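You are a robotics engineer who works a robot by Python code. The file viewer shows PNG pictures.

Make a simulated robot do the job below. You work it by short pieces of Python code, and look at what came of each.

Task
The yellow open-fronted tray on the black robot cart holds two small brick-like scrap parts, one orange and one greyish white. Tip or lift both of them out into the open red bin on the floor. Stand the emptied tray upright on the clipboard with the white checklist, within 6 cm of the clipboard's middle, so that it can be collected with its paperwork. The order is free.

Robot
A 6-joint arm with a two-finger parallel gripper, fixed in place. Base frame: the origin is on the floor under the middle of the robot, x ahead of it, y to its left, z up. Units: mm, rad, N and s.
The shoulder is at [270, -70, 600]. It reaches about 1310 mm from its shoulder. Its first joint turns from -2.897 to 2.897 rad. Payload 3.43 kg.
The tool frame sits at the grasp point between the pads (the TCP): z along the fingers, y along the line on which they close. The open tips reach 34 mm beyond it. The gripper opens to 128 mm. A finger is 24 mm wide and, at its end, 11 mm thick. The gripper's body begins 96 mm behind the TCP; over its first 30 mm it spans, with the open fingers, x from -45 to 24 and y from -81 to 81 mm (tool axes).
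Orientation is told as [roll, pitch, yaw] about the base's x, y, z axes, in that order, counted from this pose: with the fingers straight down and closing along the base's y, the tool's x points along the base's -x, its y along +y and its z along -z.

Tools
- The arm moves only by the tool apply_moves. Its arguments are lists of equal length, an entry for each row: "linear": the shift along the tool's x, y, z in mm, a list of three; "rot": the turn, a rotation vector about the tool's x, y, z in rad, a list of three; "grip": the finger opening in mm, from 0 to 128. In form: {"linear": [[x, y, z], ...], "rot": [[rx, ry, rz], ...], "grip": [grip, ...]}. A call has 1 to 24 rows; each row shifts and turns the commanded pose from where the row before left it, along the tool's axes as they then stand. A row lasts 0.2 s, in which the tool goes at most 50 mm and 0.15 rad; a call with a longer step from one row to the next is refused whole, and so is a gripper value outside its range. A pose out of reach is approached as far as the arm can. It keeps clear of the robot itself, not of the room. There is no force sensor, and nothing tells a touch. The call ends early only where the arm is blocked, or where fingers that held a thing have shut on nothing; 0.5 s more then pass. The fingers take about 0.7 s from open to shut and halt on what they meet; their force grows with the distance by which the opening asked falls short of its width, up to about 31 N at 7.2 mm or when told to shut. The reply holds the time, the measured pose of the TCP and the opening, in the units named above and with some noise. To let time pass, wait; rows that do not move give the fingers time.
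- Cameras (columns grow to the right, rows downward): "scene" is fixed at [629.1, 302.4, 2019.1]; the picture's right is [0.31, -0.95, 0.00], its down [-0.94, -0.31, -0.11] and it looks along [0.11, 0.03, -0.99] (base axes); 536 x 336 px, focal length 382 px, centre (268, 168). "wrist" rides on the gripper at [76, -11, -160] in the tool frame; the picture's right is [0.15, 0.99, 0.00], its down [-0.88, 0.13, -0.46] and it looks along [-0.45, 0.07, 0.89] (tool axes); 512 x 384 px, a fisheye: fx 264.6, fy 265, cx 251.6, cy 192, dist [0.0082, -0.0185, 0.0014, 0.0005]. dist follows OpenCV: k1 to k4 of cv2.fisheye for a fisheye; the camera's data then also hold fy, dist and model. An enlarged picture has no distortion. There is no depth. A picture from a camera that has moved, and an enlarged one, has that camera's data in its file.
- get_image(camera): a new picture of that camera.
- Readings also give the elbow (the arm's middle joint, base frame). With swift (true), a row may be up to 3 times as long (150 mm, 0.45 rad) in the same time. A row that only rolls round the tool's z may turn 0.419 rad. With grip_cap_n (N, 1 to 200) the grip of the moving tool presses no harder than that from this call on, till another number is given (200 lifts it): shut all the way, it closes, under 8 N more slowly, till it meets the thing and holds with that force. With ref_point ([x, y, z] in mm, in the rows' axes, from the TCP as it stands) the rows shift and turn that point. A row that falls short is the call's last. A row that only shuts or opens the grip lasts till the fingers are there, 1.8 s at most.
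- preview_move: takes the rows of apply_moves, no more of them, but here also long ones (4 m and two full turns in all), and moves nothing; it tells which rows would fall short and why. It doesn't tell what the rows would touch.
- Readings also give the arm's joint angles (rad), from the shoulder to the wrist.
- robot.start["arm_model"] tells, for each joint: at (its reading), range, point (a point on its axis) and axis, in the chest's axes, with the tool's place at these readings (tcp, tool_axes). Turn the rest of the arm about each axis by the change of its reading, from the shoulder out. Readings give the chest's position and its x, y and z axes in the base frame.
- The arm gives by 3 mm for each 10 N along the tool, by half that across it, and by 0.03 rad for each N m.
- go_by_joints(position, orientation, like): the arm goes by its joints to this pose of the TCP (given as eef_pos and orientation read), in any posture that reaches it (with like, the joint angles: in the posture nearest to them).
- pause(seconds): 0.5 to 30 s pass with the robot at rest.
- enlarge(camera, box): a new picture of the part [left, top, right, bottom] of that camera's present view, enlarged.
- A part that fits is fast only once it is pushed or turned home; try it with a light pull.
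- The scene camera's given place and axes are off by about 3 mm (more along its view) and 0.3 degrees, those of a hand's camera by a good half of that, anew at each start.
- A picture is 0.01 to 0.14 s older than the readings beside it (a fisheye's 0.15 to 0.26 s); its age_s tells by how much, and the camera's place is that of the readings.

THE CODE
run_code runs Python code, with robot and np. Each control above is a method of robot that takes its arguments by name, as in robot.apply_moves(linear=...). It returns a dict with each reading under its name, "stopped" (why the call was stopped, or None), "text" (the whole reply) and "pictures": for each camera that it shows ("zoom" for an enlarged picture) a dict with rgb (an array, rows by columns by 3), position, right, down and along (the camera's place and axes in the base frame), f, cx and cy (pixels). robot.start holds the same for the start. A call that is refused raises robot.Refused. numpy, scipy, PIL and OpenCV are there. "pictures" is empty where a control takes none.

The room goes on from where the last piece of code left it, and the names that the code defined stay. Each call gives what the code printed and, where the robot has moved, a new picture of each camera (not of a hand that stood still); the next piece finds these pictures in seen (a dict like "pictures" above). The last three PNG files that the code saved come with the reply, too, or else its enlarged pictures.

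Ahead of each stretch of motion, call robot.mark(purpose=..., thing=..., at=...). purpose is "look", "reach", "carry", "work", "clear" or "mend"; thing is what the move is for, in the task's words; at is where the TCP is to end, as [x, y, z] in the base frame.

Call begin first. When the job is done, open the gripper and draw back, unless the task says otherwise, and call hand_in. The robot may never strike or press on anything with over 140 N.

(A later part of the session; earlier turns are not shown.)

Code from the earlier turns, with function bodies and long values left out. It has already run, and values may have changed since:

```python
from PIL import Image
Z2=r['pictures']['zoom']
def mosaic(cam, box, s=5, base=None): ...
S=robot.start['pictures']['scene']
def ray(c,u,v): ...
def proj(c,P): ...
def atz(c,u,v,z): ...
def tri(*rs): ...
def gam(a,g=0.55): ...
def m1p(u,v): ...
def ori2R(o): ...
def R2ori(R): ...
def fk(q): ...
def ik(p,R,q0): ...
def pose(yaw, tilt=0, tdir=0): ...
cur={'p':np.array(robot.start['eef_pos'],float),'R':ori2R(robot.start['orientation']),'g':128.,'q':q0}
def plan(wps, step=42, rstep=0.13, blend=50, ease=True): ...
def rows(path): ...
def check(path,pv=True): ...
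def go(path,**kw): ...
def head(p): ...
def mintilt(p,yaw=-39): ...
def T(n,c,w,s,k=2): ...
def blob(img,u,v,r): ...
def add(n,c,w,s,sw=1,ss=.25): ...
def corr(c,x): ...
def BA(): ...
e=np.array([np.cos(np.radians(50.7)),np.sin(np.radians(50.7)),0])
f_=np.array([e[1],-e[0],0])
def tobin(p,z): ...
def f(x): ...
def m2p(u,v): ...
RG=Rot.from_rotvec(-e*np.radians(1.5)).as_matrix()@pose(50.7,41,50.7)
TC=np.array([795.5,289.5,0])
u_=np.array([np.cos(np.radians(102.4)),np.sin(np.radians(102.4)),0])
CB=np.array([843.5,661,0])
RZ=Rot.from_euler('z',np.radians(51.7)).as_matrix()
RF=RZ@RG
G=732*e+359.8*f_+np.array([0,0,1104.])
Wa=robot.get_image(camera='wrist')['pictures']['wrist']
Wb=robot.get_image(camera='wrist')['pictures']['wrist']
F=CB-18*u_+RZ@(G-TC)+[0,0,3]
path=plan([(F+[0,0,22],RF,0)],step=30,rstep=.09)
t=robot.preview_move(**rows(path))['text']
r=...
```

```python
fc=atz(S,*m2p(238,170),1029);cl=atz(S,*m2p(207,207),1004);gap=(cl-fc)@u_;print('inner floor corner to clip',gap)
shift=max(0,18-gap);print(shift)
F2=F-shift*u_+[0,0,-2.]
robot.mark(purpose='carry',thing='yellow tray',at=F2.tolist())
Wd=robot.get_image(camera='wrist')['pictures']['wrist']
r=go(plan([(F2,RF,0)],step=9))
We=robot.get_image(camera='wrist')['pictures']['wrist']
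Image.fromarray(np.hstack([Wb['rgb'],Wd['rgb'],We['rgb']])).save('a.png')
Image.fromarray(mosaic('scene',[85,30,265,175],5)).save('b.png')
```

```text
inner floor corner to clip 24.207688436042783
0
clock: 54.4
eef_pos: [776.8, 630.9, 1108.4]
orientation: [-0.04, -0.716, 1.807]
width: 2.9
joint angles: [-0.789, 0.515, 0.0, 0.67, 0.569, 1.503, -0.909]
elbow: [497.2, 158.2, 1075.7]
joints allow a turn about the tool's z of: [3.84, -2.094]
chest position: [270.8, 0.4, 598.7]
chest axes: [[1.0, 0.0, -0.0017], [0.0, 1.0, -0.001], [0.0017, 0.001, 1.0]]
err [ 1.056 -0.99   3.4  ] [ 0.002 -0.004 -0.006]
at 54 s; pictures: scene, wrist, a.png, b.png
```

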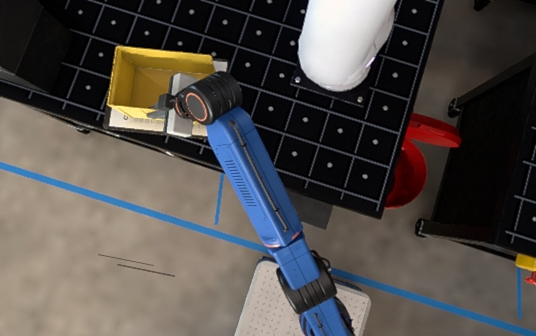

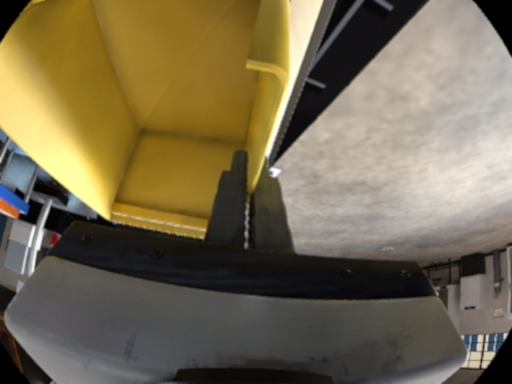

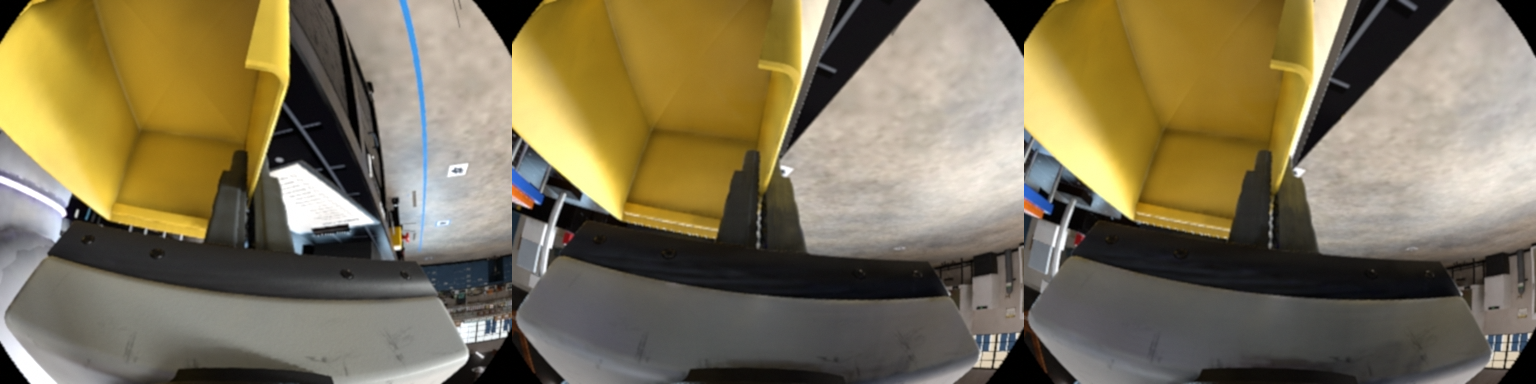

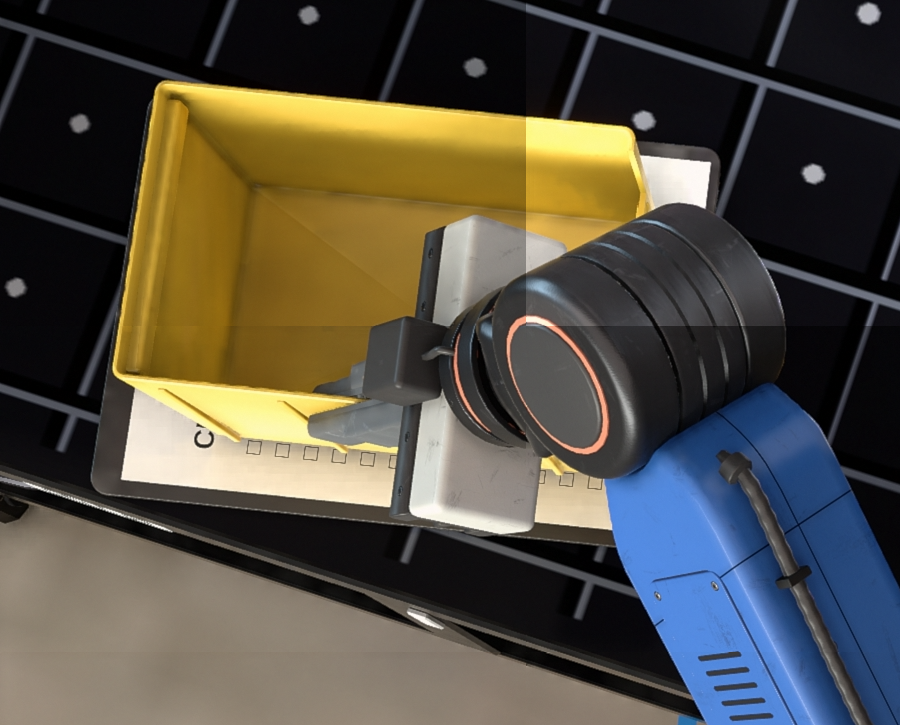

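```python
A=F2-95*u_+[0,0,68];B=np.array([740,410,1200.])
cur_g=cur['g'];cur['g']=46.
path=plan([(A,pose(102.4,48,102.4),46),(B,pose(95,45,95),80)],blend=[20],step=34,rstep=.1)
cur['g']=cur_g
check(path,pv=False)
t=robot.preview_move(**rows(path))['text'];print(t)
if 'every row is in reach' in t:
    robot.mark(purpose='clear',thing='yellow tray',at=B.tolist())
    r=go([(F2,RF,46.)]+path)
    m4=mosaic('scene',[85,30,265,175],5);Image.fromarray(m4).save('b.png')
```

```text
[ 779.  617. 1116.] [-0.03 -0.73  1.81] 46 [-0.77  0.5   0.69  0.6   1.5  -0.93] 0.0 elbow [ 496.  149. 1081.]
[ 785.  591. 1135.] [-0.02 -0.77  1.8 ] 46 [-0.73  0.47  0.71  0.65  1.52 -0.95] 0.0 elbow [ 495.  131. 1089.]
[ 791.  564. 1155.] [-0.01 -0.81  1.79] 46 [-0.68  0.45  0.71  0.7   1.54 -0.97] 0.0 elbow [ 495.  114. 1096.]
[ 793.  536. 1172.] [ 0.   -0.84  1.78] 47 [-0.64  0.42  0.74  0.74  1.55 -0.98] 0.0 elbow [ 489.   96. 1105.]
[ 781.  505. 1180.] [ 0.   -0.82  1.75] 55 [-0.62  0.35  0.83  0.73  1.54 -0.99] 0.0 elbow [ 464.   71. 1122.]
[ 768.  475. 1186.] [ 0.   -0.81  1.72] 63 [-0.61  0.28  0.91  0.71  1.53 -0.99] 0.0 elbow [ 437.   47. 1137.]
[ 755.  445. 1193.] [ 0.   -0.8   1.69] 71 [-0.58  0.22  0.98  0.7   1.53 -0.99] 0.0 elbow [ 412.   25. 1149.]
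[ 745.  422. 1197.] [ 0.   -0.79  1.67] 77 [-0.57  0.18  1.02  0.69  1.53 -0.98] 0.0 elbow [ 393.    9. 1155.]
[ 740.  410. 1200.] [ 0.   -0.79  1.66] 80 [-0.56  0.16  1.04  0.68  1.53 -0.98] 0.0 elbow [ 384.    2. 1159.]
every row is in reach
clock: 58.2
eef_pos: [738.8, 410.0, 1201.6]
orientation: [-0.005, -0.783, 1.659]
width: 79.7
joint angles: [-0.562, 0.155, 0.0, 1.037, 0.675, 1.529, -0.974]
elbow: [381.2, 3.7, 1160.9]
joints allow a turn about the tool's z of: [3.84, -1.92]
chest position: [270.6, 1.1, 598.3]
chest axes: [[1.0, -0.0001, -0.0016], [0.0001, 1.0, -0.0002], [0.0016, 0.0002, 1.0]]
err [-1.2  0.   1.6] [-0.002 -0.004 -0.003]
at 58 s; pictures: scene, wrist, b.png
```

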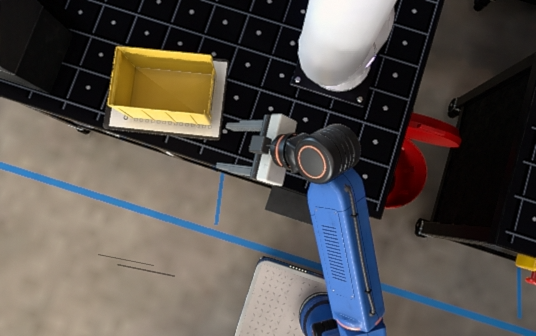

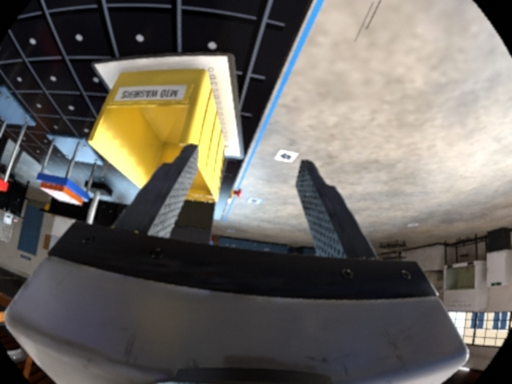

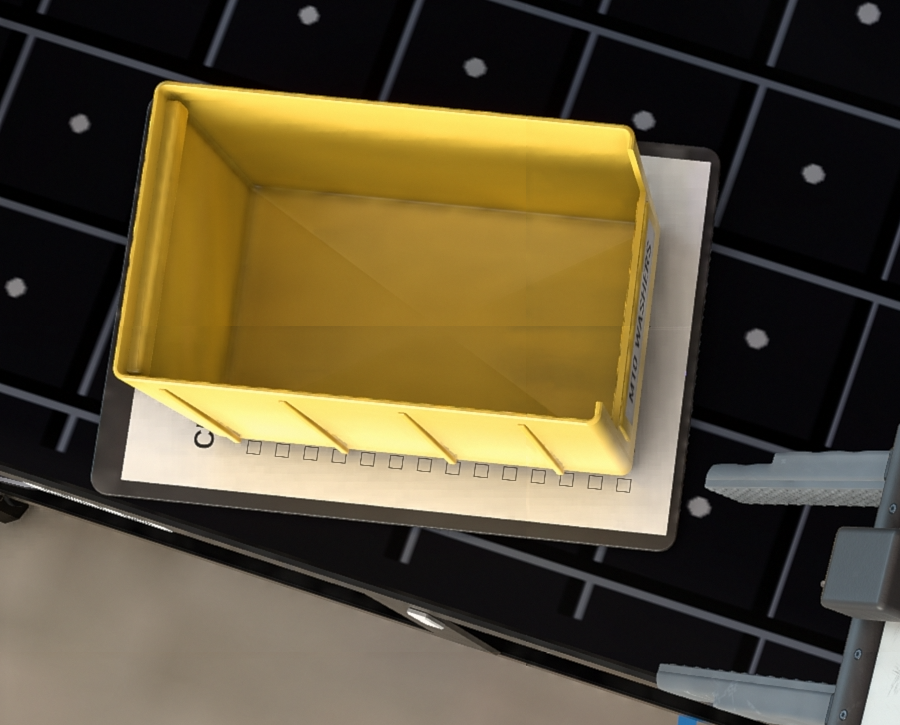

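```python
tr=np.array([atz(S,*m2p(u,v),1124) for u,v in [(157,79),(635,127),(598,424),(112,375)]])
cb=np.array([atz(S,*m2p(u,v),1000) for u,v in [(151,92),(722,149),(674,553),(88,493)]])
print(tr.mean(0),cb.mean(0),np.linalg.norm((tr.mean(0)-cb.mean(0))[:2]),[np.linalg.norm(tr[i]-tr[i-1]) for i in range(4)])
z=robot.enlarge(camera='scene',box=[340,80,500,240])['pictures']['zoom']
Image.fromarray(np.hstack([Z2['rgb'],z['rgb']])).save('a.png')
z=robot.enlarge(camera='wrist',box=[80,40,260,210])['pictures']['zoom'];Image.fromarray(z['rgb']).save('b.png')
```

```text
[ 847.544  649.223 1124.   ] [ 846.444  666.455 1000.   ] 17.266906159932905 [np.float64(149.44370464620206), np.float64(235.84368680399214), np.float64(149.10137122589134), np.float64(235.53288536994333)]
at 58 s; pictures: a.png, b.png
```

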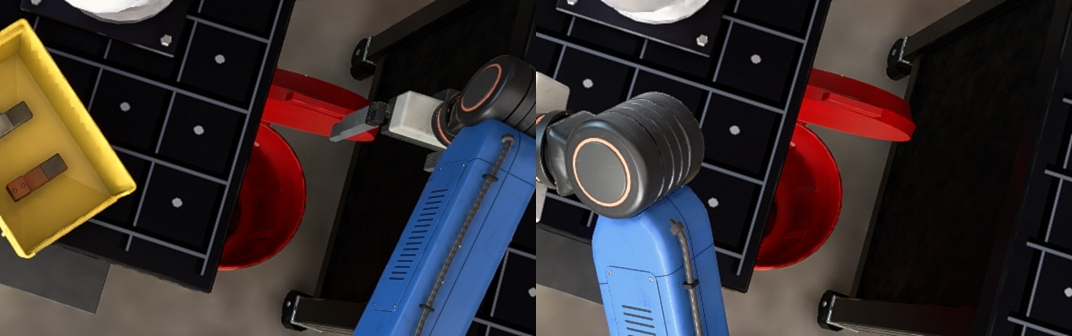

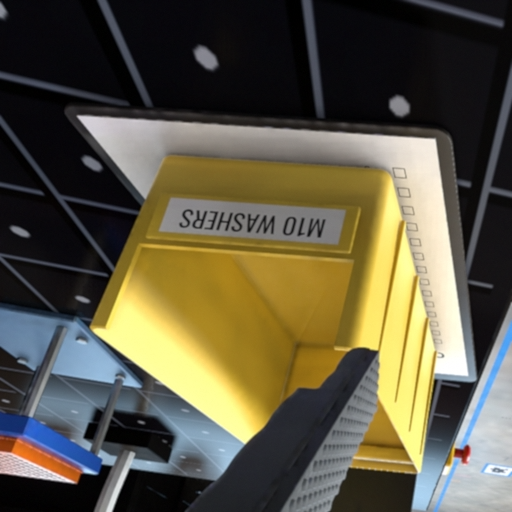

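Request:
hand_in()

```text
Handed in.
```

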